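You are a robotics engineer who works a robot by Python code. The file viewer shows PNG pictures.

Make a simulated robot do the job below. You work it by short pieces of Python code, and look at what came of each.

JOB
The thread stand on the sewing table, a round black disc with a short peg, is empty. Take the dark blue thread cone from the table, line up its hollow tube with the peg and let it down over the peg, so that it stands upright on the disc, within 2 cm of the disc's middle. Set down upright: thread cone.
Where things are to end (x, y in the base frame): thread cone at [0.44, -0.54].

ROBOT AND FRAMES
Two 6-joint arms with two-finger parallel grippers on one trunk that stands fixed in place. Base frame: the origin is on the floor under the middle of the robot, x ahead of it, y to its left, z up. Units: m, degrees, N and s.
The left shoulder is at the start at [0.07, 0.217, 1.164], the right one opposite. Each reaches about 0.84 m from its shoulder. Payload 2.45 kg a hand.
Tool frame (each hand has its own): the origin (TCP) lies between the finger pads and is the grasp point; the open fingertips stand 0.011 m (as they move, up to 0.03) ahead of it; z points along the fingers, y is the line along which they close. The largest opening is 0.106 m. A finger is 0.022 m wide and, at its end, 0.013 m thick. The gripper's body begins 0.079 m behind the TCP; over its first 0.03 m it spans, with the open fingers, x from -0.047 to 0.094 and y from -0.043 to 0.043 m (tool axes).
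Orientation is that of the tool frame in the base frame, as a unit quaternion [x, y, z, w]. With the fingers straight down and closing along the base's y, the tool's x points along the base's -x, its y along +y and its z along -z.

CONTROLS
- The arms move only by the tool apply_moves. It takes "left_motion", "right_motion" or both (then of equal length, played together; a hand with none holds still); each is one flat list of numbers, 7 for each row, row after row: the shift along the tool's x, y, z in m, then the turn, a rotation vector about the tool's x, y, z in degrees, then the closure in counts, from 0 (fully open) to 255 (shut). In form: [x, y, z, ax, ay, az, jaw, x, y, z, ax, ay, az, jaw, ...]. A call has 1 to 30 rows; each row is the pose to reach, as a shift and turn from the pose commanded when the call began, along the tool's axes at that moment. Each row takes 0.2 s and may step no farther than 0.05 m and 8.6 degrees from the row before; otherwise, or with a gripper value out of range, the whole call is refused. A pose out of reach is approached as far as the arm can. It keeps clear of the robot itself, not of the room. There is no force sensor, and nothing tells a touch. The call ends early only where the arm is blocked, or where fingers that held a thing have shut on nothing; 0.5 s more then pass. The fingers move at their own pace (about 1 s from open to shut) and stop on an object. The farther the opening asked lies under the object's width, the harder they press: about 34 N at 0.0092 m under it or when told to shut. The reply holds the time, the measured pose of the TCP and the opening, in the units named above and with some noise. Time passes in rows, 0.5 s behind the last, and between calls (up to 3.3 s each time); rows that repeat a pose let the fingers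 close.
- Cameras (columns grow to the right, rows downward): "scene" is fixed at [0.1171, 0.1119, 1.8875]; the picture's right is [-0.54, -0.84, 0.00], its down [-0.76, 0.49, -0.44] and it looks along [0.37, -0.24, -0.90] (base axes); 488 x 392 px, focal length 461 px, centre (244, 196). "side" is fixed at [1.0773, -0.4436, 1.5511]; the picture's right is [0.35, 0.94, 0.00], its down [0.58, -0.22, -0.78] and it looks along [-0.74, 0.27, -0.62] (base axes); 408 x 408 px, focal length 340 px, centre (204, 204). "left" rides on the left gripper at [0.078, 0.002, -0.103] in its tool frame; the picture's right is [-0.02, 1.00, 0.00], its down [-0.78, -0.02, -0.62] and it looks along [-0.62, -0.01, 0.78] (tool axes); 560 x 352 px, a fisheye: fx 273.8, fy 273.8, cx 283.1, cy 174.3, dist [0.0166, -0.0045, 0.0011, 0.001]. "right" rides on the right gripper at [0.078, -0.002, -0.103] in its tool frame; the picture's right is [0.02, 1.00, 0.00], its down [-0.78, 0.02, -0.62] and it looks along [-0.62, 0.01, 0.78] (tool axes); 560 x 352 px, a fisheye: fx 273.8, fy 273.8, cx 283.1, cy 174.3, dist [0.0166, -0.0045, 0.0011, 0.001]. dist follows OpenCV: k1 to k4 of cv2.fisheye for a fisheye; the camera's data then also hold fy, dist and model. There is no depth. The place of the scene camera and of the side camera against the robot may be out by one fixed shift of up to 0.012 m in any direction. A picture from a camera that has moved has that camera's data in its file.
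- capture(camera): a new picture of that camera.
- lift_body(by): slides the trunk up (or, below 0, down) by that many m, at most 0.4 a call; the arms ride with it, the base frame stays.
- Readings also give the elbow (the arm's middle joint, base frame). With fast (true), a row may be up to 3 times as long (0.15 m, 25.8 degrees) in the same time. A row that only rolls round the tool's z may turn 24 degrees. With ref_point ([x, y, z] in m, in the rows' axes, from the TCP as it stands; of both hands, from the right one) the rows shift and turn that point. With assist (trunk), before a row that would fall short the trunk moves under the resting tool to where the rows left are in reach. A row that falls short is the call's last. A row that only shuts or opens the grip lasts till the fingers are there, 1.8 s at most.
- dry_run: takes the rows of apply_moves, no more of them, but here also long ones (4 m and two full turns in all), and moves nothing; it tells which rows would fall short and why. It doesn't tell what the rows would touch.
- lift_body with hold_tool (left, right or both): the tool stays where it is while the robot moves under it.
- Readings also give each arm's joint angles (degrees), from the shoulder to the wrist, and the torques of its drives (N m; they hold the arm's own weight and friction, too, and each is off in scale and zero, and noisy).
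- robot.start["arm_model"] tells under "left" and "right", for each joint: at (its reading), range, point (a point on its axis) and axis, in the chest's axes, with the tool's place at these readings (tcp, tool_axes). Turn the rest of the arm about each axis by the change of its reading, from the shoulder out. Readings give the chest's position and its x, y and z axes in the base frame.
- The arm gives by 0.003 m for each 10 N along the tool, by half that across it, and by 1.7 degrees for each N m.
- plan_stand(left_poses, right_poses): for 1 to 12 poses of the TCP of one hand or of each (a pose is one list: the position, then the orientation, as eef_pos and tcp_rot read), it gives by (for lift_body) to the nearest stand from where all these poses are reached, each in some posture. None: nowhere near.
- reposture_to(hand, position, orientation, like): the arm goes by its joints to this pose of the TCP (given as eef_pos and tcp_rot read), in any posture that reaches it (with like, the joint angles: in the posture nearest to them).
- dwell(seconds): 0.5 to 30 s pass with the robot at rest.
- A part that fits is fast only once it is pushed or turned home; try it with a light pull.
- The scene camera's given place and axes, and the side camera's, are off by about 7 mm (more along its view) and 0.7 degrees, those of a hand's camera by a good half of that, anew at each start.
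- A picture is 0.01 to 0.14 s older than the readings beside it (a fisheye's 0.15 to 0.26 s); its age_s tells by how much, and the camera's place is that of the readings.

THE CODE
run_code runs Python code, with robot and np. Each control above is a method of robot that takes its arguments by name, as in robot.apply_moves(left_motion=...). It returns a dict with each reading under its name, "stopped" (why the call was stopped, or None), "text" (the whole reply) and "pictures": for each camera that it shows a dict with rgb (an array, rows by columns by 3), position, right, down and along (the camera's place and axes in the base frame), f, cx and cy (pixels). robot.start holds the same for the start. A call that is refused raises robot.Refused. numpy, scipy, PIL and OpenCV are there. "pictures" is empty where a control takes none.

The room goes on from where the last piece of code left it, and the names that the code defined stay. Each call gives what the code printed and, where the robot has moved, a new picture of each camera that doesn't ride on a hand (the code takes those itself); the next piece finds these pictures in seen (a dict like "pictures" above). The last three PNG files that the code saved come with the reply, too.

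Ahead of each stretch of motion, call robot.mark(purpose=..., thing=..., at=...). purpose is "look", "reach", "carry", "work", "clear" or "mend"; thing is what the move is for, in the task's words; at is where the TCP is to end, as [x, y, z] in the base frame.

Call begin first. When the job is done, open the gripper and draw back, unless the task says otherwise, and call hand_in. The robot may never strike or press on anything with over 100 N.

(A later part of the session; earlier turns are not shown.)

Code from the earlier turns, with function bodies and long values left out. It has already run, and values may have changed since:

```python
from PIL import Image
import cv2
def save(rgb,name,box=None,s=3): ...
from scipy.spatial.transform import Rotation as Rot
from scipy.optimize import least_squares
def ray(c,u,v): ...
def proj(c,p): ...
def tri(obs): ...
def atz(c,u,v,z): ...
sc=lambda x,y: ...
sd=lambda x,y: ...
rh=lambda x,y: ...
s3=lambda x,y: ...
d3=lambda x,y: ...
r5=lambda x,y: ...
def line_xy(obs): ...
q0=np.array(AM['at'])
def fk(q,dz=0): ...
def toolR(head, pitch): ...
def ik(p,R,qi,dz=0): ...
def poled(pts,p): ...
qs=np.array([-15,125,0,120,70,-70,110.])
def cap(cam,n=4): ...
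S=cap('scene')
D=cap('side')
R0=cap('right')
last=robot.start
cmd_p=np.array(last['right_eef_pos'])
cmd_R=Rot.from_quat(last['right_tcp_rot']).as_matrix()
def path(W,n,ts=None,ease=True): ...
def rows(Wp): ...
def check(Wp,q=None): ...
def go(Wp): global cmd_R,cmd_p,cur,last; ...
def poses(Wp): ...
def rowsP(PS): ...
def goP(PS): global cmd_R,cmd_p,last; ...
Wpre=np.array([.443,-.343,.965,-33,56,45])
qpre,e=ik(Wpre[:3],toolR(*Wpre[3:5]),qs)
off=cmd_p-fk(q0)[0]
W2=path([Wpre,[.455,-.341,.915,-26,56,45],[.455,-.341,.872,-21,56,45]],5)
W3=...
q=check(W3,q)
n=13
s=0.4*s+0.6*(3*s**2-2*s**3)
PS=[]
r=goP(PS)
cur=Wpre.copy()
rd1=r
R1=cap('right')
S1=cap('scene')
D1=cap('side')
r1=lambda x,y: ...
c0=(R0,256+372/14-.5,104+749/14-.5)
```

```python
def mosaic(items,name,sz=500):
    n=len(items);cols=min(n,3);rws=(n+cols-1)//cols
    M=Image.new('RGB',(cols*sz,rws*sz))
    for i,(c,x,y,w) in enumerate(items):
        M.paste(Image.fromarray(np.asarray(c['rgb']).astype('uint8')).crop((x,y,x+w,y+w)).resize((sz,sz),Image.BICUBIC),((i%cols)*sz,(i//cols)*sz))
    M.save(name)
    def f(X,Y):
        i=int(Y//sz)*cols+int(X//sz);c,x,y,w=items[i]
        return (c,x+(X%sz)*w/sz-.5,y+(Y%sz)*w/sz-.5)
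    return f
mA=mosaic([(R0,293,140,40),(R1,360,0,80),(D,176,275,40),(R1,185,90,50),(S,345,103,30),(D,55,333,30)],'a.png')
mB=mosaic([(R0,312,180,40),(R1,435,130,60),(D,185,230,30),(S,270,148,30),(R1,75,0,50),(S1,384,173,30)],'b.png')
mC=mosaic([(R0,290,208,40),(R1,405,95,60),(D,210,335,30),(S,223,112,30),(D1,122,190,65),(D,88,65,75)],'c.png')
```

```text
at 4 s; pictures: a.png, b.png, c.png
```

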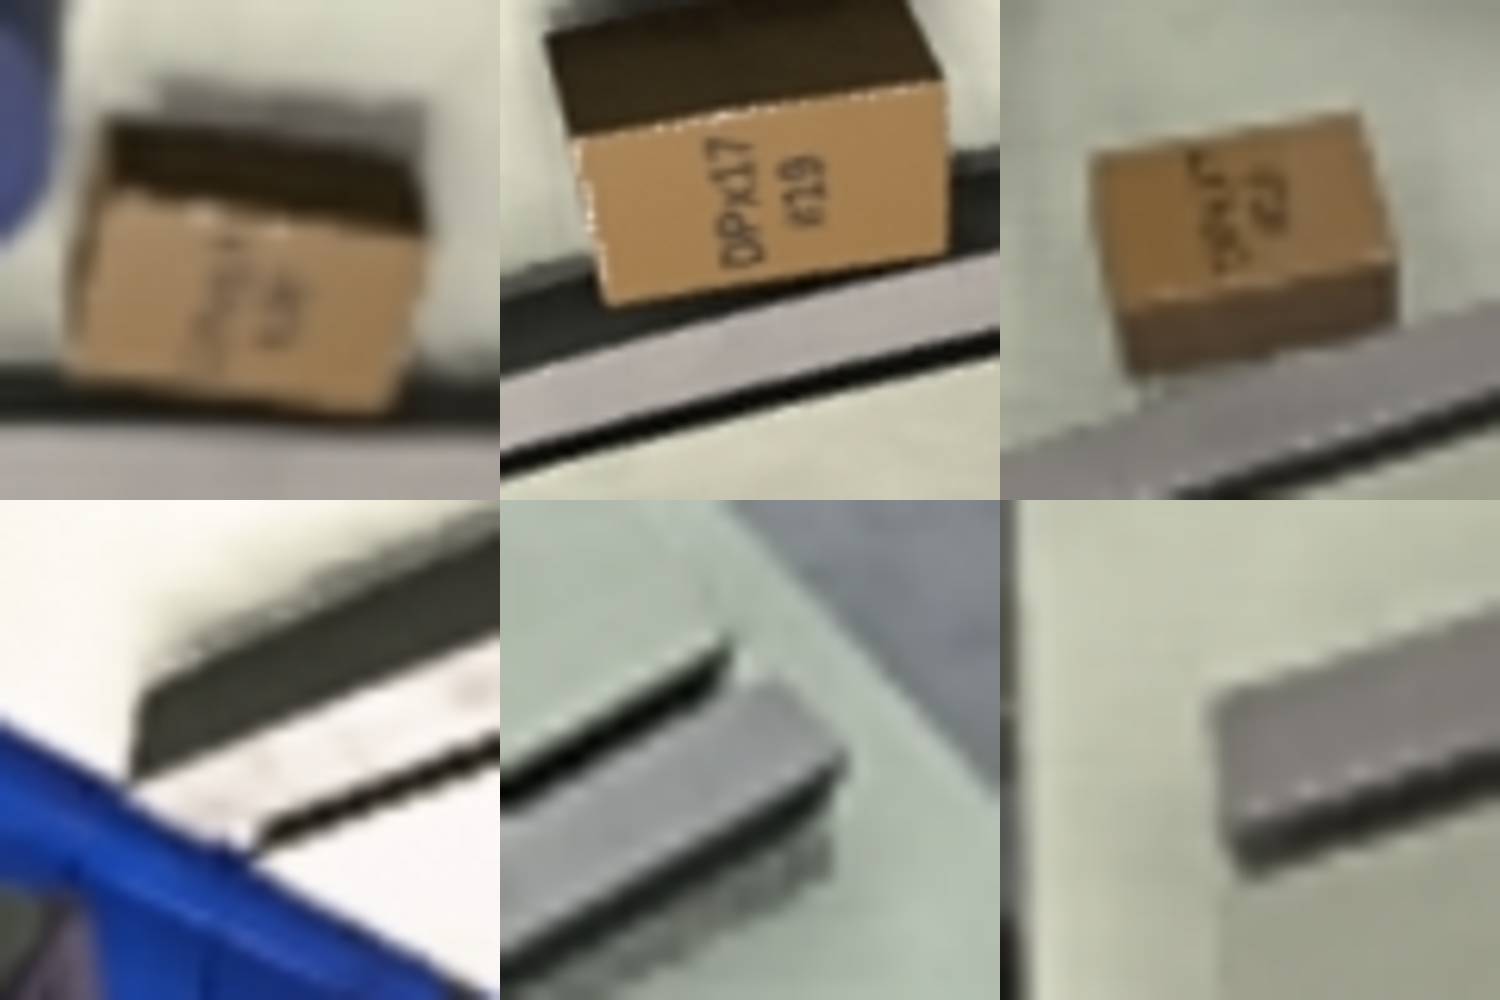

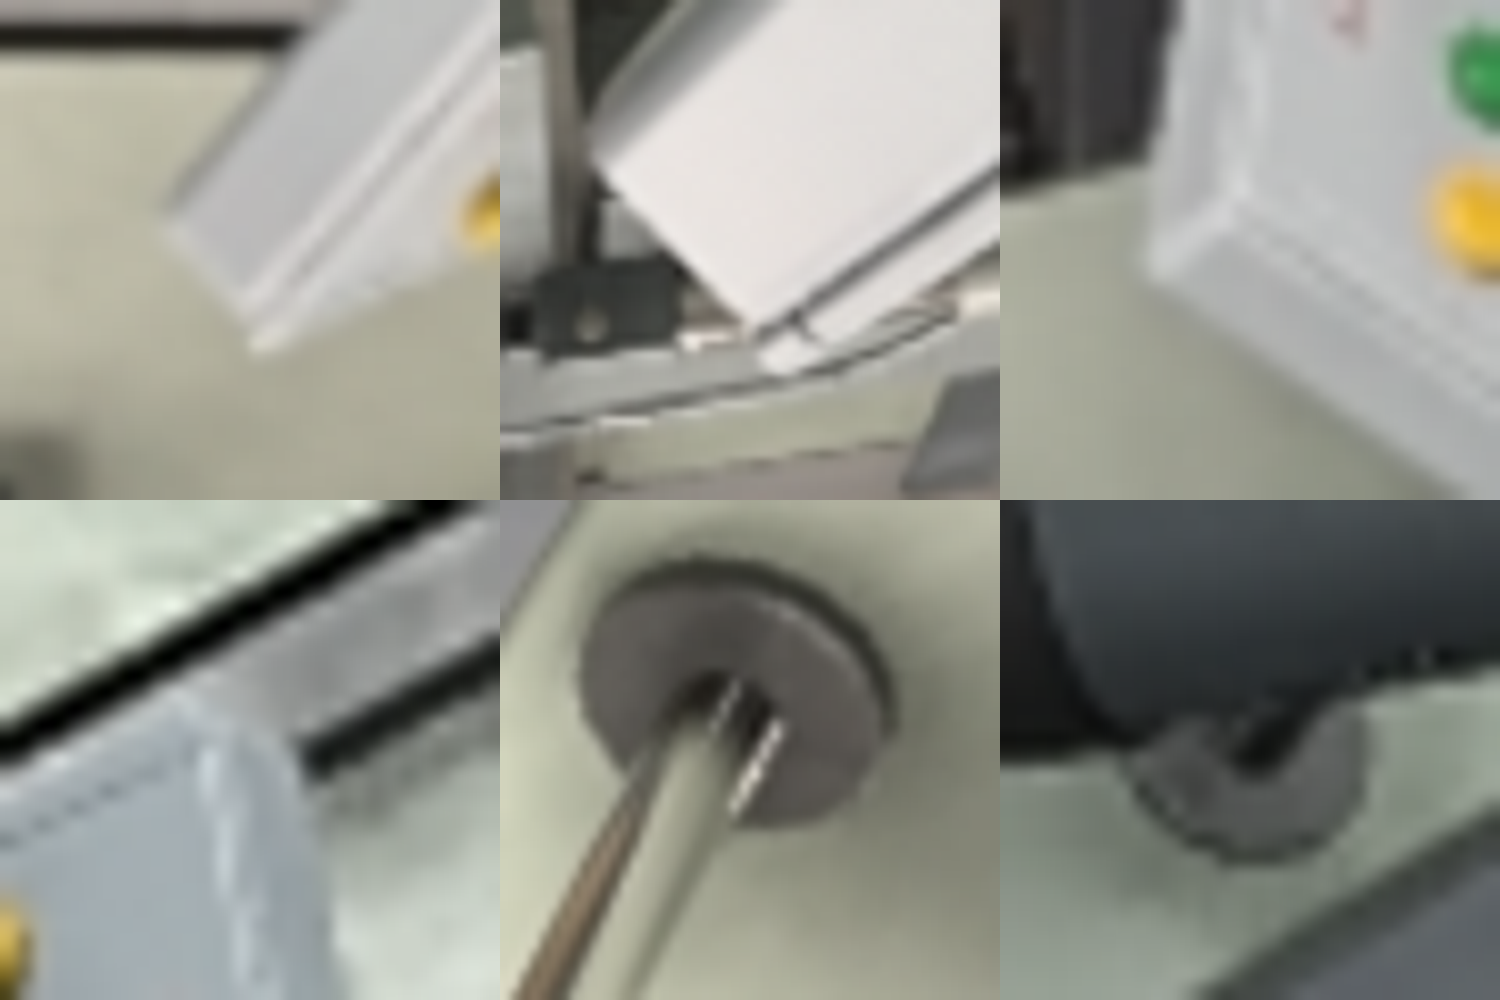

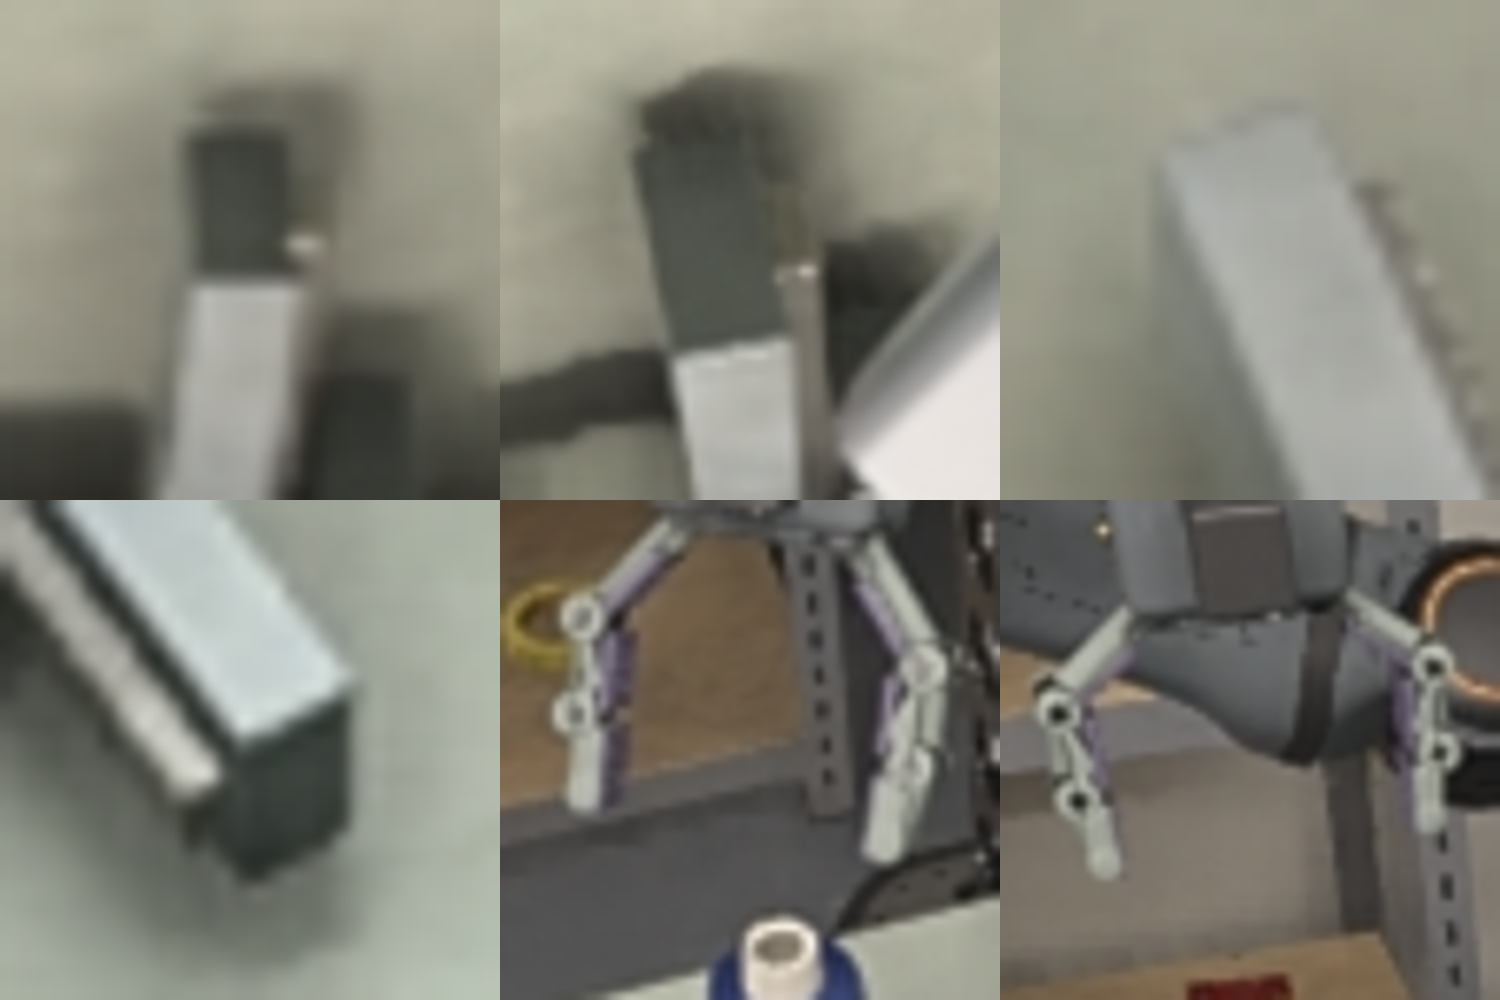

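```python
for c in (S,S1): c['id']='S'
for c in (D,D1): c['id']='D'
for c in (R0,R1): c['id']='R'
def cr(c,x0,y0,s): return lambda x,y:(c,x0+x/s-.5,y0+y/s-.5)
r1a=cr(R1,250,0,10);r1b=cr(R1,76,66,10);r0c=cr(R0,150,66,12)
F={'cone':[cr(R0,256,104,14)(372,749),r1a(503,826),cr(S,296,160,16)(486,226),cr(D,136,236,16)(358,192)],
 'pegtop':[r1b(357,991),sc(828,269),sd(217,325)],
 'pegbase':[r1b(505,383),r0c(347,797),sc(773,376),sd(256,441)],
 'foot':[r0c(440,212),mB(730,707),mB(1252,745)],
 'b1':[mA(105,197),mA(571,138),mA(1092,155)],'b2':[mA(428,237),mA(945,80),mA(1360,112)],
 'b3':[mA(395,416),mA(948,250),mA(1396,257)],'b4':[mA(75,378),mA(606,306),mA(1118,308)],
 'rail':[mA(130,782),mA(848,750),mA(1213,698)],
 'pan':[mB(160,228),mB(588,150),mB(1148,270),mB(280,730)],
 'bar1':[mC(193,282),mC(672,357),mC(1165,150),mC(352,685)],
 'bar2':[mC(302,279),mC(792,335),mC(1305,107),mC(243,750)]}
def adj(c,x):
    d=dict(c);B=np.array([c['right'],c['down'],c['along']]).T
    B2=B@Rot.from_rotvec(x[3:6]).as_matrix()
    d['position']=c['position']+B@x[:3];d['right'],d['down'],d['along']=B2.T
    return d
CI={'S':0,'D':6,'R':12}
T0=(np.array(robot.start['right_eef_pos']),Rot.from_quat(robot.start['right_tcp_rot']).as_matrix())
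T1=(np.array(rd1['right_eef_pos']),Rot.from_quat(rd1['right_tcp_rot']).as_matrix())
# symmetric pairs on the gripper: (tool pose, obs of -y, obs of +y, x in tool)
SY=[(T1,mC(582,615),mC(926,667),-.011),(T1,mC(574,714),mC(910,775),-.011),(T0,mC(1058,712),mC(1432,666),-.011),(T0,mC(1078,801),mC(1440,751),-.011),
    (T1,r1(290,541),r1(1108,551),.011),(T1,r1(371,407),r1(1024,417),.011)]
def BA(verbose=True):
    names=list(F)
    x0=np.r_[np.zeros(18),np.concatenate([tri(F[k])[0] for k in names]),np.tile([.06,-.03],len(SY))]
    def f(x):
        res=[]
        A=lambda c:adj(c,x[CI[c['id']]:][:6])
        pt={k:x[18+3*i:21+3*i] for i,k in enumerate(names)}
        for k in names:
            for c,u,v in F[k]: res+=list((proj(A(c),pt[k])-[u,v])/.4)
        o=18+3*len(names)
        for i,(T,a,b,xx) in enumerate(SY):
            y,z=x[o+2*i:o+2*i+2]
            for sg,(c,u,v) in ((-1,a),(1,b)): res+=list((proj(A(c),T[0]+T[1]@[xx,sg*y,z])-[u,v])/.6)
        res+=list((x[o:o+4]-x[o+8:o+12])/.0015)
        res+=list((pt['pegtop']-pt['pegbase'])[:2]/.0003)
        res+=[(pt[k][2]-pt['b1'][2])/.0005 for k in('b2','b3','b4')]
        res+=list(x[:18]/np.r_[[.01]*3,[.01]*3,[.01]*3,[.01]*3,[.003]*3,[.006]*3])
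        return np.array(res)
    s=least_squares(f,x0,x_scale=.001);x=s.x;sig=np.sqrt(np.diag(np.linalg.inv(s.jac.T@s.jac)))
    pt={k:x[18+3*i:21+3*i] for i,k in enumerate(names)}
    if verbose:
        print('rms',np.sqrt(np.mean(s.fun**2)),'max',np.abs(s.fun).max());print(x[:18].reshape(3,6));print(x[18+3*len(names):].reshape(-1,2))
        for i,k in enumerate(names): print(k,pt[k],sig[18+3*i:21+3*i],[np.round(proj(adj(c,x[CI[c['id']]:][:6]),pt[k])-[u,v],1).tolist() for c,u,v in F[k]])
    return x,pt
X,pt=BA()
A=lambda c:adj(c,X[CI[c['id']]:][:6])
```

```text
rms 0.6279747238893774 max 2.0714800240483555
[[ 0.0022  0.0047 -0.0025  0.004  -0.0062 -0.0036]
 [ 0.0049  0.009  -0.0063 -0.0067 -0.0041 -0.0078]
 [ 0.0021  0.0011  0.0017  0.      0.0017  0.0025]]
[[ 0.0588 -0.0442]
 [ 0.0577 -0.0106]
 [ 0.0666 -0.0535]
 [ 0.0662 -0.0211]
 [ 0.0588 -0.0437]
 [ 0.0575 -0.0113]]
cone [ 0.4643 -0.3415  0.905 ] [0.0012 0.0008 0.0017] [[-0.1, 0.0], [0.1, -0.1], [0.0, -0.2], [-0.1, -0.2]]
pegtop [ 0.4409 -0.5402  0.929 ] [0.0008 0.0013 0.0015] [[-0.1, -0.0], [0.2, -0.2], [0.0, 0.2]]
pegbase [ 0.4409 -0.5402  0.8586] [0.0008 0.0013 0.0016] [[-0.1, -0.3], [0.3, 0.2], [0.0, -0.5], [-0.2, -0.4]]
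foot [ 0.3704 -0.5391  0.7793] [0.001  0.0015 0.0022] [[-0.1, 0.1], [-0.1, -0.0], [-0.2, 0.0]]
b1 [ 0.5301 -0.2978  0.8019] [0.0015 0.0011 0.0019] [[0.5, -0.2], [-0.1, 0.2], [-0.2, 0.0]]
b2 [ 0.5387 -0.2389  0.8019] [0.0016 0.0012 0.0019] [[0.6, 0.4], [-0.3, -0.0], [0.0, -0.1]]
b3 [ 0.5775 -0.2434  0.802 ] [0.0017 0.0012 0.0019] [[-0.6, -0.3], [0.1, 0.0], [0.6, -0.1]]
b4 [ 0.5697 -0.3035  0.802 ] [0.0016 0.0011 0.0019] [[-0.7, -0.4], [0.3, 0.1], [0.1, 0.0]]
rail [ 0.5899 -0.5987  0.7921] [0.0013 0.0019 0.0017] [[-0.1, 0.3], [-0.0, 0.6], [0.1, 0.3]]
pan [ 0.526  -0.264   0.9416] [0.0014 0.0009 0.0016] [[-0.1, -0.1], [0.1, 0.3], [-0.2, 0.6], [0.0, 0.8]]
bar1 [ 0.7343 -0.2761  0.8439] [0.0021 0.0014 0.0017] [[0.4, 0.1], [0.1, -0.1], [-0.4, 0.1], [0.1, -0.1]]
bar2 [ 0.7343 -0.2543  0.8435] [0.0021 0.0014 0.0017] [[0.1, 0.2], [-0.4, -0.3], [0.4, -0.4], [-0.1, -0.4]]
at 4 s; pictures: none, as the robot has not moved
```

```python
G=np.array([.4643,-.3415,.859])
W2=path([cur,[.461,-.3417,.912,-25.5,56,45],[*G,-19,56,45]],6)
q=check(W2)
d=robot.dry_run(right_motion=rows(W2));print(d['text'])
if 'every row' in d['text']:
    robot.mark(purpose='reach',thing='thread cone',at=G.tolist())
    r=go(list(W2)+[[*G,-19,56,175]]);rd2=r
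    R2=cap('right');S2=cap('scene');D2=cap('side');R2['id']='R';S2['id']='S';D2['id']='D'
    save(R2['rgb'],'a.png',None,2.5);save(D2['rgb'],'c.png',(110,200,220,310),9)
```

```text
[  0.4483  -0.3426   0.9539 -31.3358  56.      45.    ] [-17. 130.   0. 137.  61. -51. 108.] 0.0 pole 0.184
[  0.4556  -0.3421   0.9358 -28.7293  56.      45.    ] [-22. 131.   0. 135.  56. -48. 110.] 0.0 pole 0.177
[  0.4608  -0.3417   0.9137 -25.7253  56.      45.    ] [-27. 131.   0. 134.  50. -45. 112.] 0.0 pole 0.169
[  0.463   -0.3416   0.891  -22.8195  56.      45.    ] [-32. 131.   0. 132.  44. -43. 115.] 0.0 pole 0.161
[  0.4641  -0.3415   0.8715 -20.4473  56.      45.    ] [-36. 132.   0. 131.  38. -41. 118.] 0.0 pole 0.156
[  0.4643  -0.3415   0.859  -19.      56.      45.    ] [-39. 132.   0. 130.  34. -40. 120.] 0.0 pole 0.153
every row is in reach
stopped None t 6.7 pos [0.4643, -0.3406, 0.859] err mm [0.  0.9 0. ] rot err [-0.0696  0.0454 -0.0478] gap 0.033
[-37.9, 130.6, 0.0, 130.2, 34.2, -40.8, 118.4] [11.1, 6.69, 0.28, -1.6, -0.43, -0.66, 0.01] [0.0031, -0.0007, 1.1636]
at 7 s; pictures: scene, side, a.png, c.png
```

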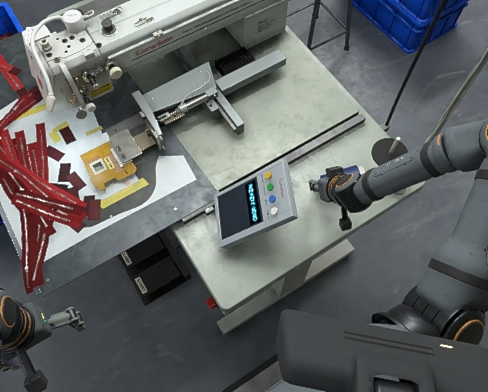

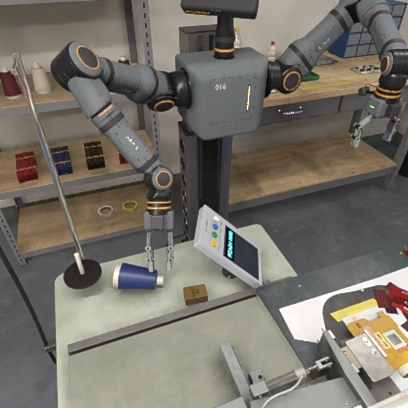

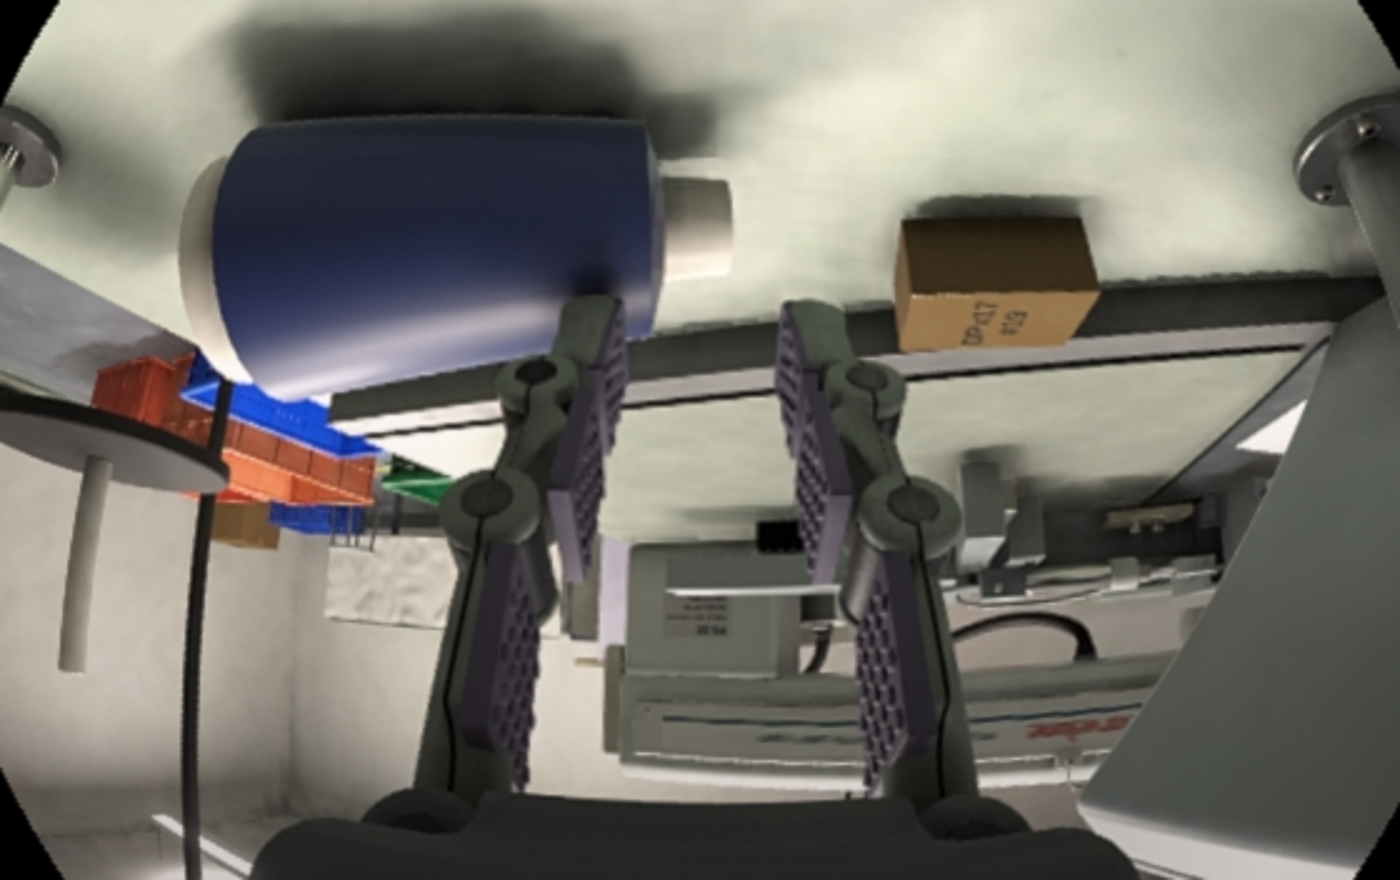

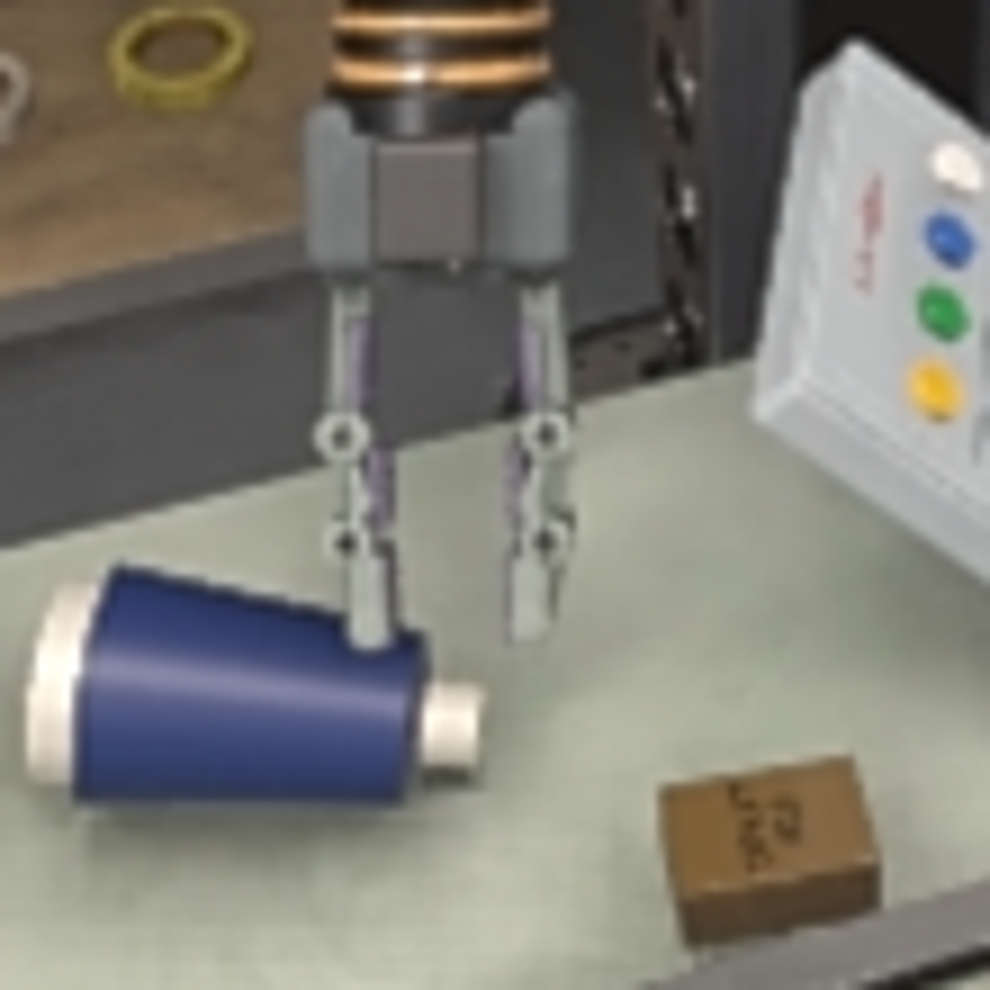

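```python
print(rd2['text'])
R2b=cap('right');R2b['id']='R';D2b=cap('side');D2b['id']='D'
print(np.abs(R2b['rgb']-R2['rgb'])[40:160,60:300].mean(),np.abs(R2b['rgb']-R2['rgb'])[40:160,60:300].max())
save(R2b['rgb'],'a.png',(60,30,310,180),6)
save(S2['rgb'],'b.png',(290,130,420,240),9)
mD=mosaic([(R2,350,70,100),(R2,0,170,110),(D2,176,275,40),(R2,370,180,60),(R2,110,140,50),(R2,410,290,60)],'c.png')
```

```text
t: 6.7
left_eef_pos: [0.4023, 0.3375, 1.0636]
left_tcp_rot: [0.0, 1.0, 0.0, 0.0]
left_finger_gap: 0.1061
left_joint angles: [-0.7, 135.6, 0.0, 118.0, 131.8, -69.7, 20.5]
left_joint torques: [6.52, 8.78, -0.22, -5.82, 0.03, -0.19, -0.09]
left_elbow: [0.1008, 0.4232, 1.3735]
right_eef_pos: [0.4643, -0.3406, 0.859]
right_tcp_rot: [0.158, 0.943, -0.049, 0.288]
right_finger_gap: 0.033
right_joint angles: [-37.9, 130.6, 0.0, 130.2, 34.2, -40.8, 118.4]
right_joint torques: [11.1, 6.69, 0.28, -1.6, -0.43, -0.66, 0.01]
right_elbow: [0.2137, -0.4437, 1.2977]
right joints allow a turn about the tool's z of: [50.0, -290.0]
trunk travel left (down, up): [-0.636, 0.304]
chest position: [0.0031, -0.0007, 1.1636]
chest axes: [[1.0, 0.0, -0.0022], [0.0, 1.0, 0.0], [0.0022, 0.0, 1.0]]
0.6771180555555556 3.25
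at 7 s; pictures: a.png, b.png, c.png
```

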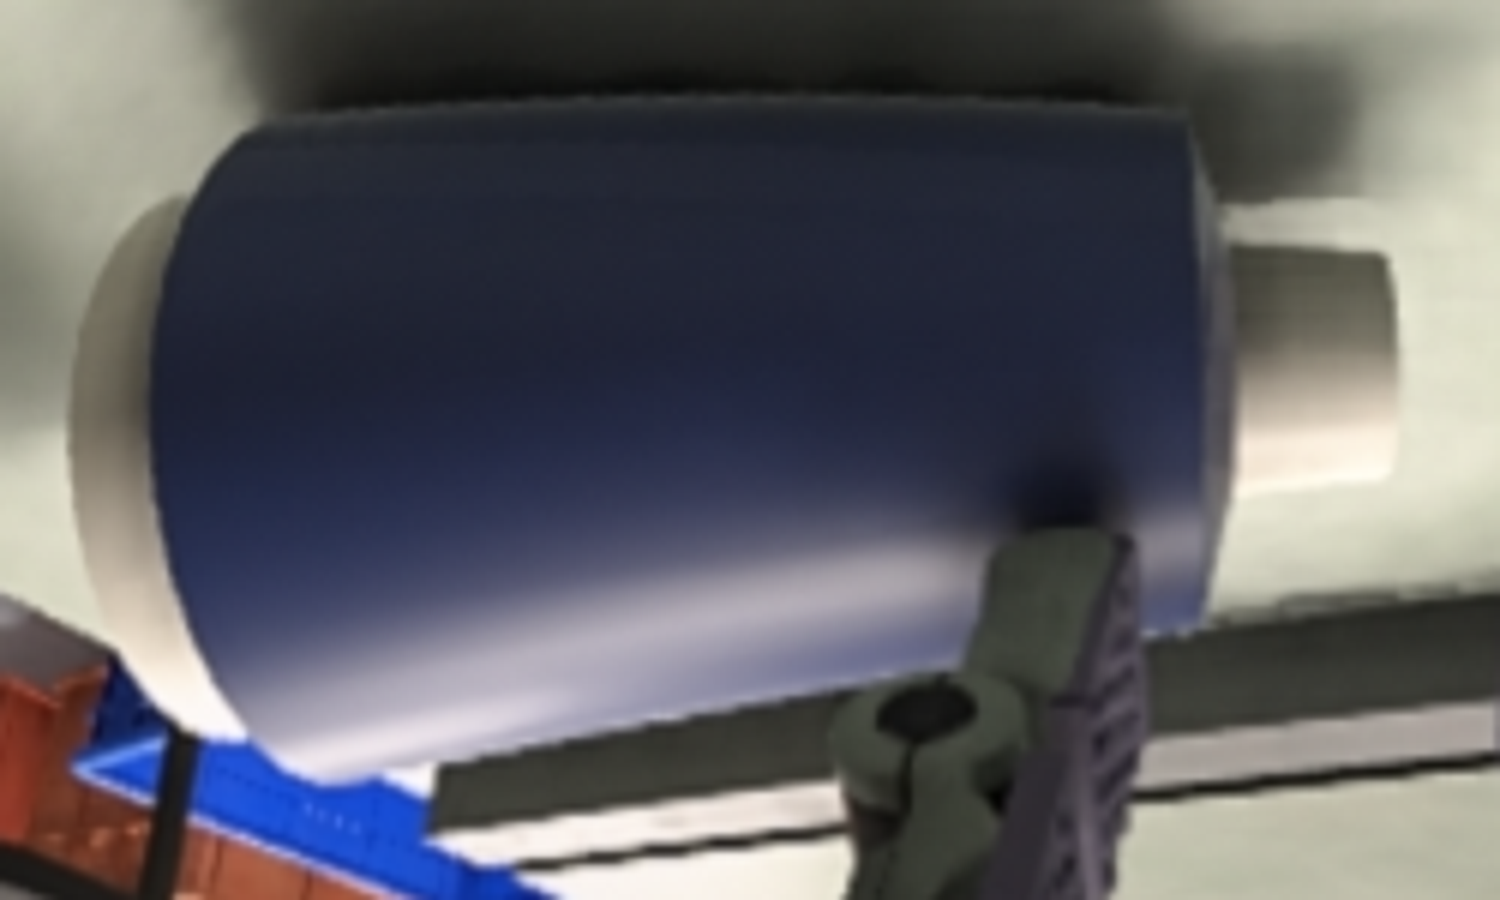

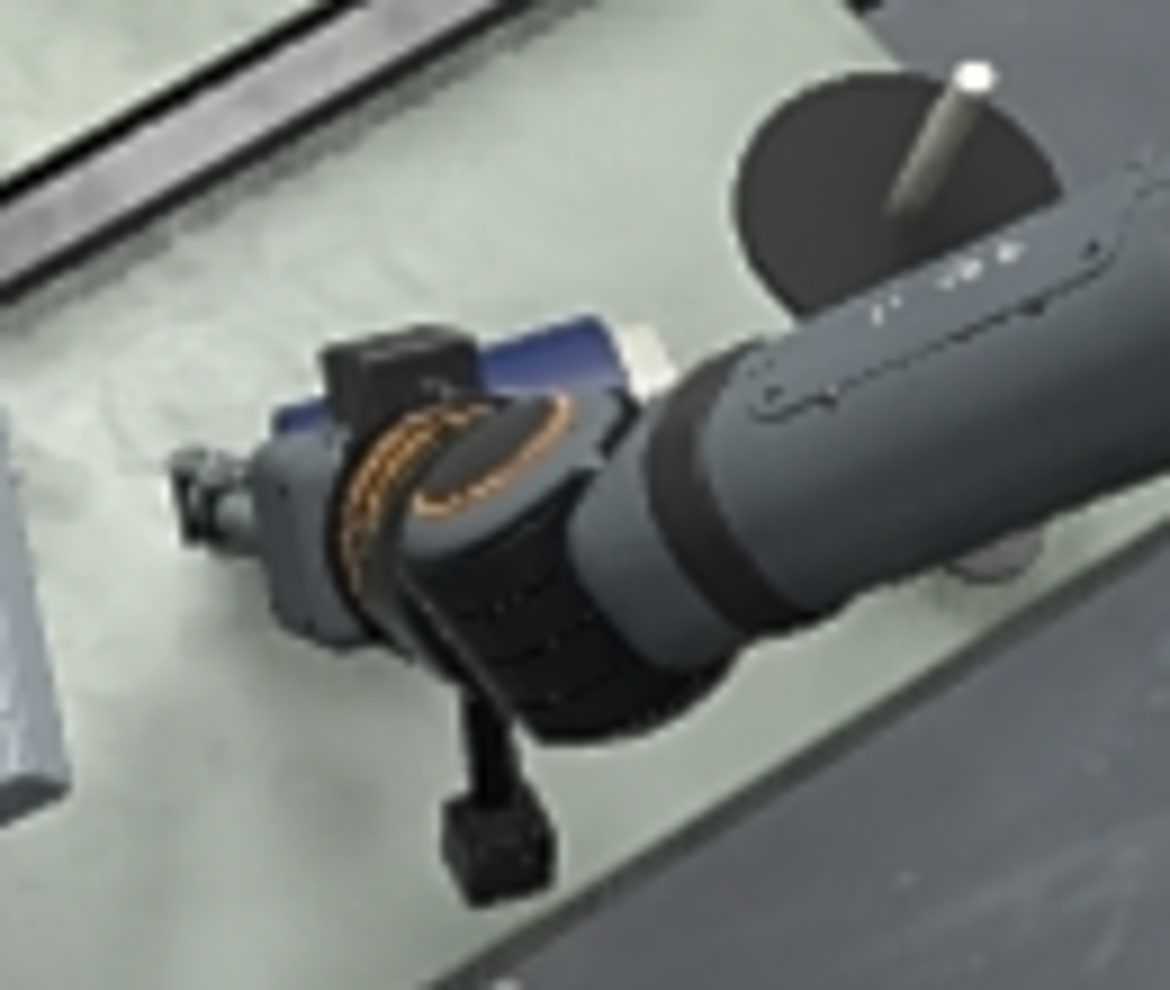

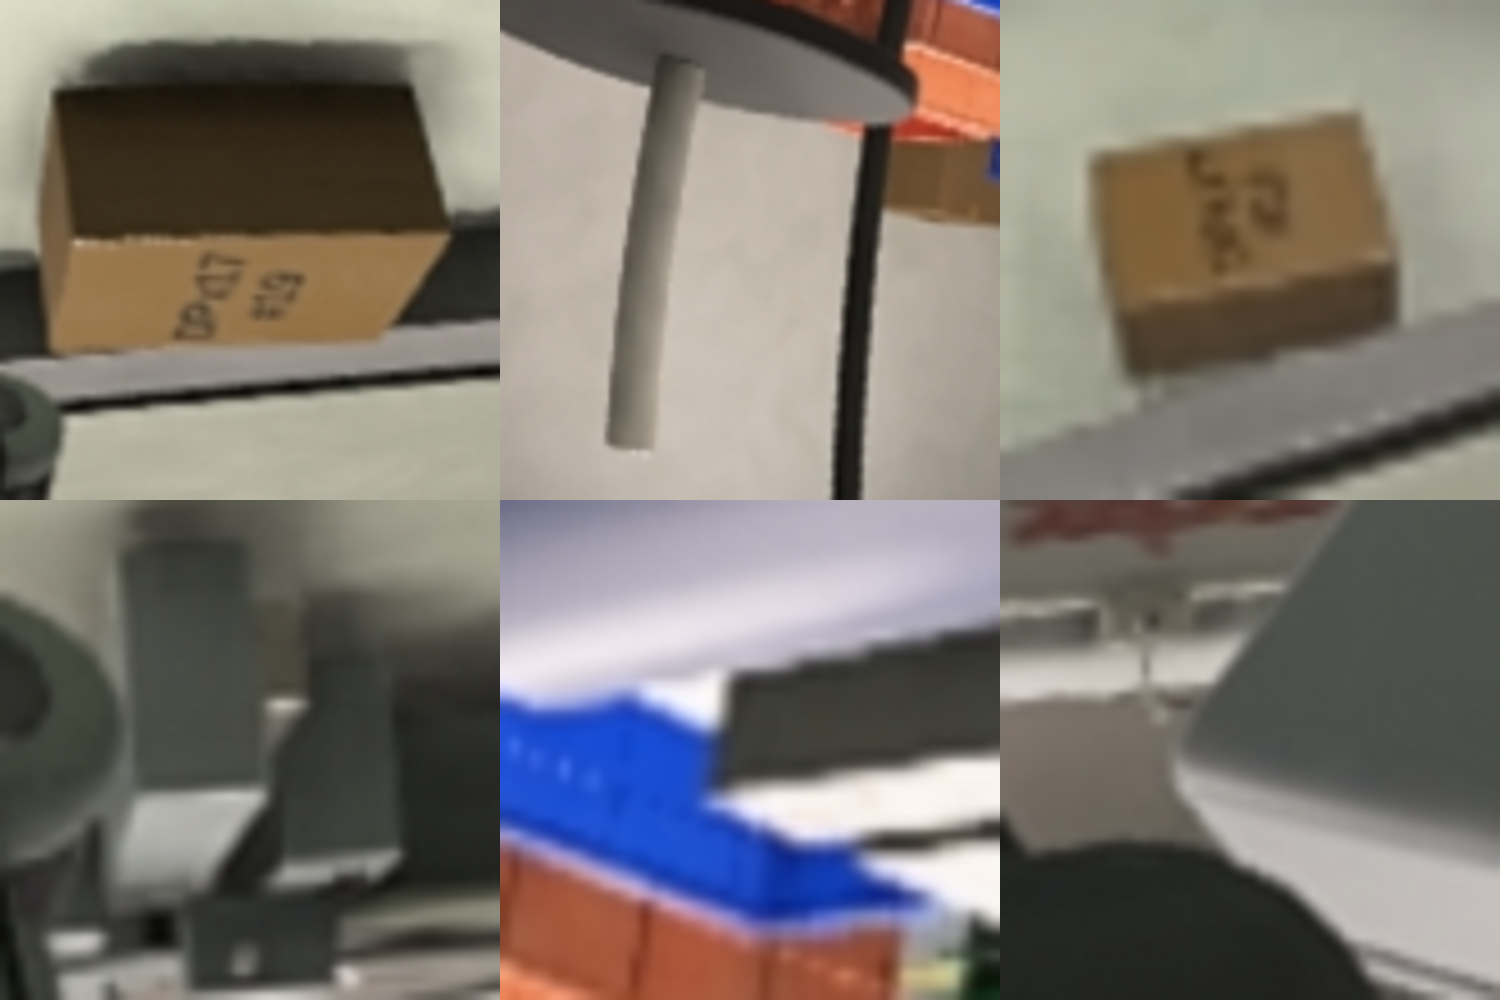

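```python
F['b1'].append(mD(73,241));F['b2'].append(mD(450,228));F['b3'].append(mD(382,339));F['b4'].append(mD(53,353))
F['pegtop'].append(mD(630,445));F['pegbase'].append(mD(682,66));F['bar1'].append(mD(135,793));F['bar2'].append(mD(270,788));F['rail'].append(mD(712,793))
r2=cr(R2,0,0,2.5);d2=cr(D2,110,200,9);r2a=cr(R2,60,30,6)
T2=(np.array(rd2['right_eef_pos']),Rot.from_quat(rd2['right_tcp_rot']).as_matrix())
SY+=[(T2,d2(341,435),d2(546,434),-.011),(T2,d2(346,541),d2(546,540),-.011),(T2,r2(486,497),r2(912,503),.011),(T2,r2(536,371),r2(867,376),.011)]
X,pt=BA()
def axis(az,el): 
    az,el=np.radians([az,el]);return np.array([np.cos(el)*np.cos(az),np.cos(el)*np.sin(az),np.sin(el)])
def ring(b,a,h,r,n=360):
    u=np.cross(a,[.3,.9,.31]);u/=np.linalg.norm(u);v=np.cross(a,u);t=np.linspace(0,2*np.pi,n)
    return b+a*h+r*(np.outer(np.cos(t),u)+np.outer(np.sin(t),v))
def pdist(poly,p):
    return cv2.pointPolygonTest((poly-p).astype('float32').reshape(-1,1,2),(0.,0.),True)
def cres(b,a,sh,OBS):
    res=[]
    for key,pts in OBS:
        c=A(pts[0][0])
        if isinstance(key,int): poly=proj(c,ring(b,a,*sh[key]))
        else:
            hs=np.linspace(sh[key[0]],sh[key[1]],12)
            polys=[proj(c,ring(b,a,*x,120)) for x in hs]
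            hulls=[cv2.convexHull(np.r_[p1,p2].astype('float32'),returnPoints=False)[:,0] for p1,p2 in zip(polys[:-1],polys[1:])]
            hulls=[np.r_[p1,p2][h] for h,p1,p2 in zip(hulls,polys[:-1],polys[1:])]
            res+=[max(pdist(h,np.array([u,v])) for h in hulls) for _,u,v in pts];continue
        res+=[pdist(poly,np.array([u,v])) for _,u,v in pts]
    return res
L=lambda f,pts:[f(*p) for p in pts]
OL=[(0,L(r2a,[(130,232),(85,320),(68,430),(80,570),(130,690)])),(1,L(r2a,[(225,150),(175,230),(150,380),(165,540),(210,680),(270,760)])),
    (2,L(r2a,[(1190,140),(1200,270),(1204,400),(1205,540)])),(4,L(r2a,[(1390,265),(1400,370),(1392,465)])),
    ((1,2),L(r2a,[(350,108),(700,94),(1100,105),(480,760),(700,716),(900,678),(1180,633)])),((3,4),L(r2a,[(1260,244),(1370,251),(1260,492),(1370,480)])),
    (3,L(r2a,[(1235,290),(1240,380),(1236,460)])),
    ((1,2),L(d2,[(140,569),(250,592),(405,630),(100,801),(250,803),(390,804)])),(1,L(d2,[(100,610),(82,680),(76,750)])),(0,L(d2,[(45,615),(29,690),(28,750)])),(4,L(d2,[(486,700),(482,740)]))]
s16=cr(S,296,160,16);d16=cr(D,136,236,16);r14=cr(R0,256,104,14)
OU=[(4,L(r1a,[(301,825),(503,706),(704,820),(503,941),(360,742),(650,742)])),(2,L(r1a,[(86,560),(200,372),(500,283),(800,375),(914,540),(200,745),(820,720)])),(3,L(r1a,[(350,535),(500,488),(650,532)])),
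    (1,L(r14,[(375,84),(200,160),(555,160),(136,290),(621,300)])),(1,L(s16,[(160,560),(230,700),(390,762),(540,705)])),(1,L(d16,[(240,765),(385,815),(560,765)])),(4,L(r14,[(272,750),(473,750),(372,662),(372,838)]))]
def f(x):
    sh=np.r_[0,x[8:]].reshape(5,2)
    return np.r_[cres(x[:3],axis(x[3]*1000,x[4]*1000),sh,OL),cres(x[5:8],np.array([0,0,1.]),sh,OU)]
x0=np.r_[.45,-.46,.81,.071,-.006,.4643,-.3415,.772,.03,.012,.036,.108,.026,.117,.013,.133,.012]
def jac(f,h=2e-5):
    return lambda x:np.array([(f(x+h*e)-f(x-h*e))/(2*h) for e in np.eye(len(x))]).T
s=least_squares(f,x0,jac=jac(f),x_scale=.001,loss='soft_l1',max_nfev=30);xc=s.x
SH=np.r_[0,xc[8:]].reshape(5,2);print(xc[:8],SH,np.round(s.fun,1))
cb=xc[:3];ca=axis(xc[3]*1000,xc[4]*1000);print(cb+ca*SH[4,0])
print('table',atz(*mD(54,92),.772),pt['b1'])
```

```text
rms 0.7729162951708167 max 2.6052913753147067
[[ 0.0053  0.0029  0.0132  0.0041 -0.0059 -0.0027]
 [ 0.0027  0.0133  0.0076 -0.0015 -0.0043 -0.0072]
 [ 0.0018  0.0021  0.0038  0.0002  0.0017  0.0035]]
[[ 0.0575 -0.0447]
 [ 0.0565 -0.0119]
 [ 0.0658 -0.0495]
 [ 0.0653 -0.0176]
 [ 0.0569 -0.0445]
 [ 0.0557 -0.0131]
 [ 0.0297 -0.0362]
 [ 0.029  -0.0049]
 [ 0.0289 -0.0377]
 [ 0.0282 -0.0065]]
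cone [ 0.4637 -0.3417  0.9075] [0.0008 0.0005 0.0012] [[-0.0, -0.1], [0.1, -0.0], [0.0, -0.1], [-0.2, -0.1]]
pegtop [ 0.4407 -0.5369  0.9305] [0.0005 0.0007 0.001 ] [[-0.3, -0.1], [-0.0, -0.0], [0.0, 0.4], [0.2, 0.2]]
pegbase [ 0.4407 -0.5369  0.8626] [0.0005 0.0006 0.0011] [[-0.5, 0.5], [1.0, 0.6], [-0.0, -0.6], [-0.3, -0.4], [-0.1, -0.7]]
foot [ 0.3718 -0.538   0.7813] [0.0007 0.0013 0.0018] [[-0.1, 0.3], [-0.1, -0.2], [0.0, -0.1]]
b1 [ 0.5282 -0.2989  0.807 ] [0.0008 0.0004 0.0011] [[0.4, -0.1], [-0.1, 0.5], [-0.3, -0.0], [0.1, -0.4]]
b2 [ 0.5364 -0.241   0.8067] [0.0009 0.0005 0.0011] [[0.4, 0.2], [-0.1, -0.2], [-0.1, -0.2], [-0.0, 0.2]]
b3 [ 0.5745 -0.2455  0.8069] [0.001  0.0005 0.0011] [[-0.8, -0.5], [0.2, 0.2], [0.5, -0.2], [0.1, -0.0]]
b4 [ 0.5668 -0.3042  0.807 ] [0.0009 0.0005 0.0011] [[-0.6, -0.5], [0.5, 0.3], [0.1, -0.1], [-0.2, -0.2]]
rail [ 0.5869 -0.594   0.7971] [0.0008 0.001  0.0011] [[-0.2, 0.7], [-0.2, 0.6], [0.1, 0.2], [0.0, -0.2]]
pan [ 0.5248 -0.2657  0.9432] [0.001  0.0005 0.0011] [[-0.4, -0.4], [0.2, 0.4], [-0.2, 0.8], [0.0, 0.8]]
bar1 [ 0.7294 -0.2779  0.8475] [0.0012 0.0007 0.001 ] [[0.2, -0.3], [-0.0, 0.1], [-0.5, 0.3], [0.2, -0.2], [0.4, 0.0]]
bar2 [ 0.7291 -0.2562  0.8478] [0.0012 0.0007 0.001 ] [[-0.0, 0.0], [-0.2, 0.2], [0.4, -0.5], [-0.0, -0.4], [-0.1, -0.4]]
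[ 0.4365 -0.459   0.8173  0.0675 -0.0053  0.4632 -0.3413  0.7794] [[0.     0.0297]
 [0.0151 0.0364]
 [0.1086 0.0262]
 [0.1126 0.0128]
 [0.1288 0.0119]] [ 0.2  0.6  0.6 -0.3 -1.6 -0.1 -0.6  0.1  0.5 -0.1 -0.2  0.3 -0.2 -0.1  0.3  1.   2.   0.6 -0.4 -0.3  0.   0.   0.1  0.3 -0.1  0.1  0.6 -0.   0.4  0.2  0.
  0.6  0.5  0.5  1.1  0.8  0.3 -0.1  0.5  0.2  0.2 -0.1 -0.2  0.   0.2  0.1 -0.5  0.  -0.1 -0.  -0.3  0.   0.   0.   0.   0.4 -0.7  0.1 -0.   0.  -0.3 -0.1
 -0.2  0.4  0.2  0.4  0.   0.3  0.2  0.2  0.4 -0.   0.2 -0.3 -0.4 -0.1 -0.4 -0.9]
[ 0.4856 -0.3405  0.8053]
table [ 0.5352 -0.2994  0.772 ] [ 0.5282 -0.2989  0.807 ]
at 7 s; pictures: none, as the robot has not moved
```

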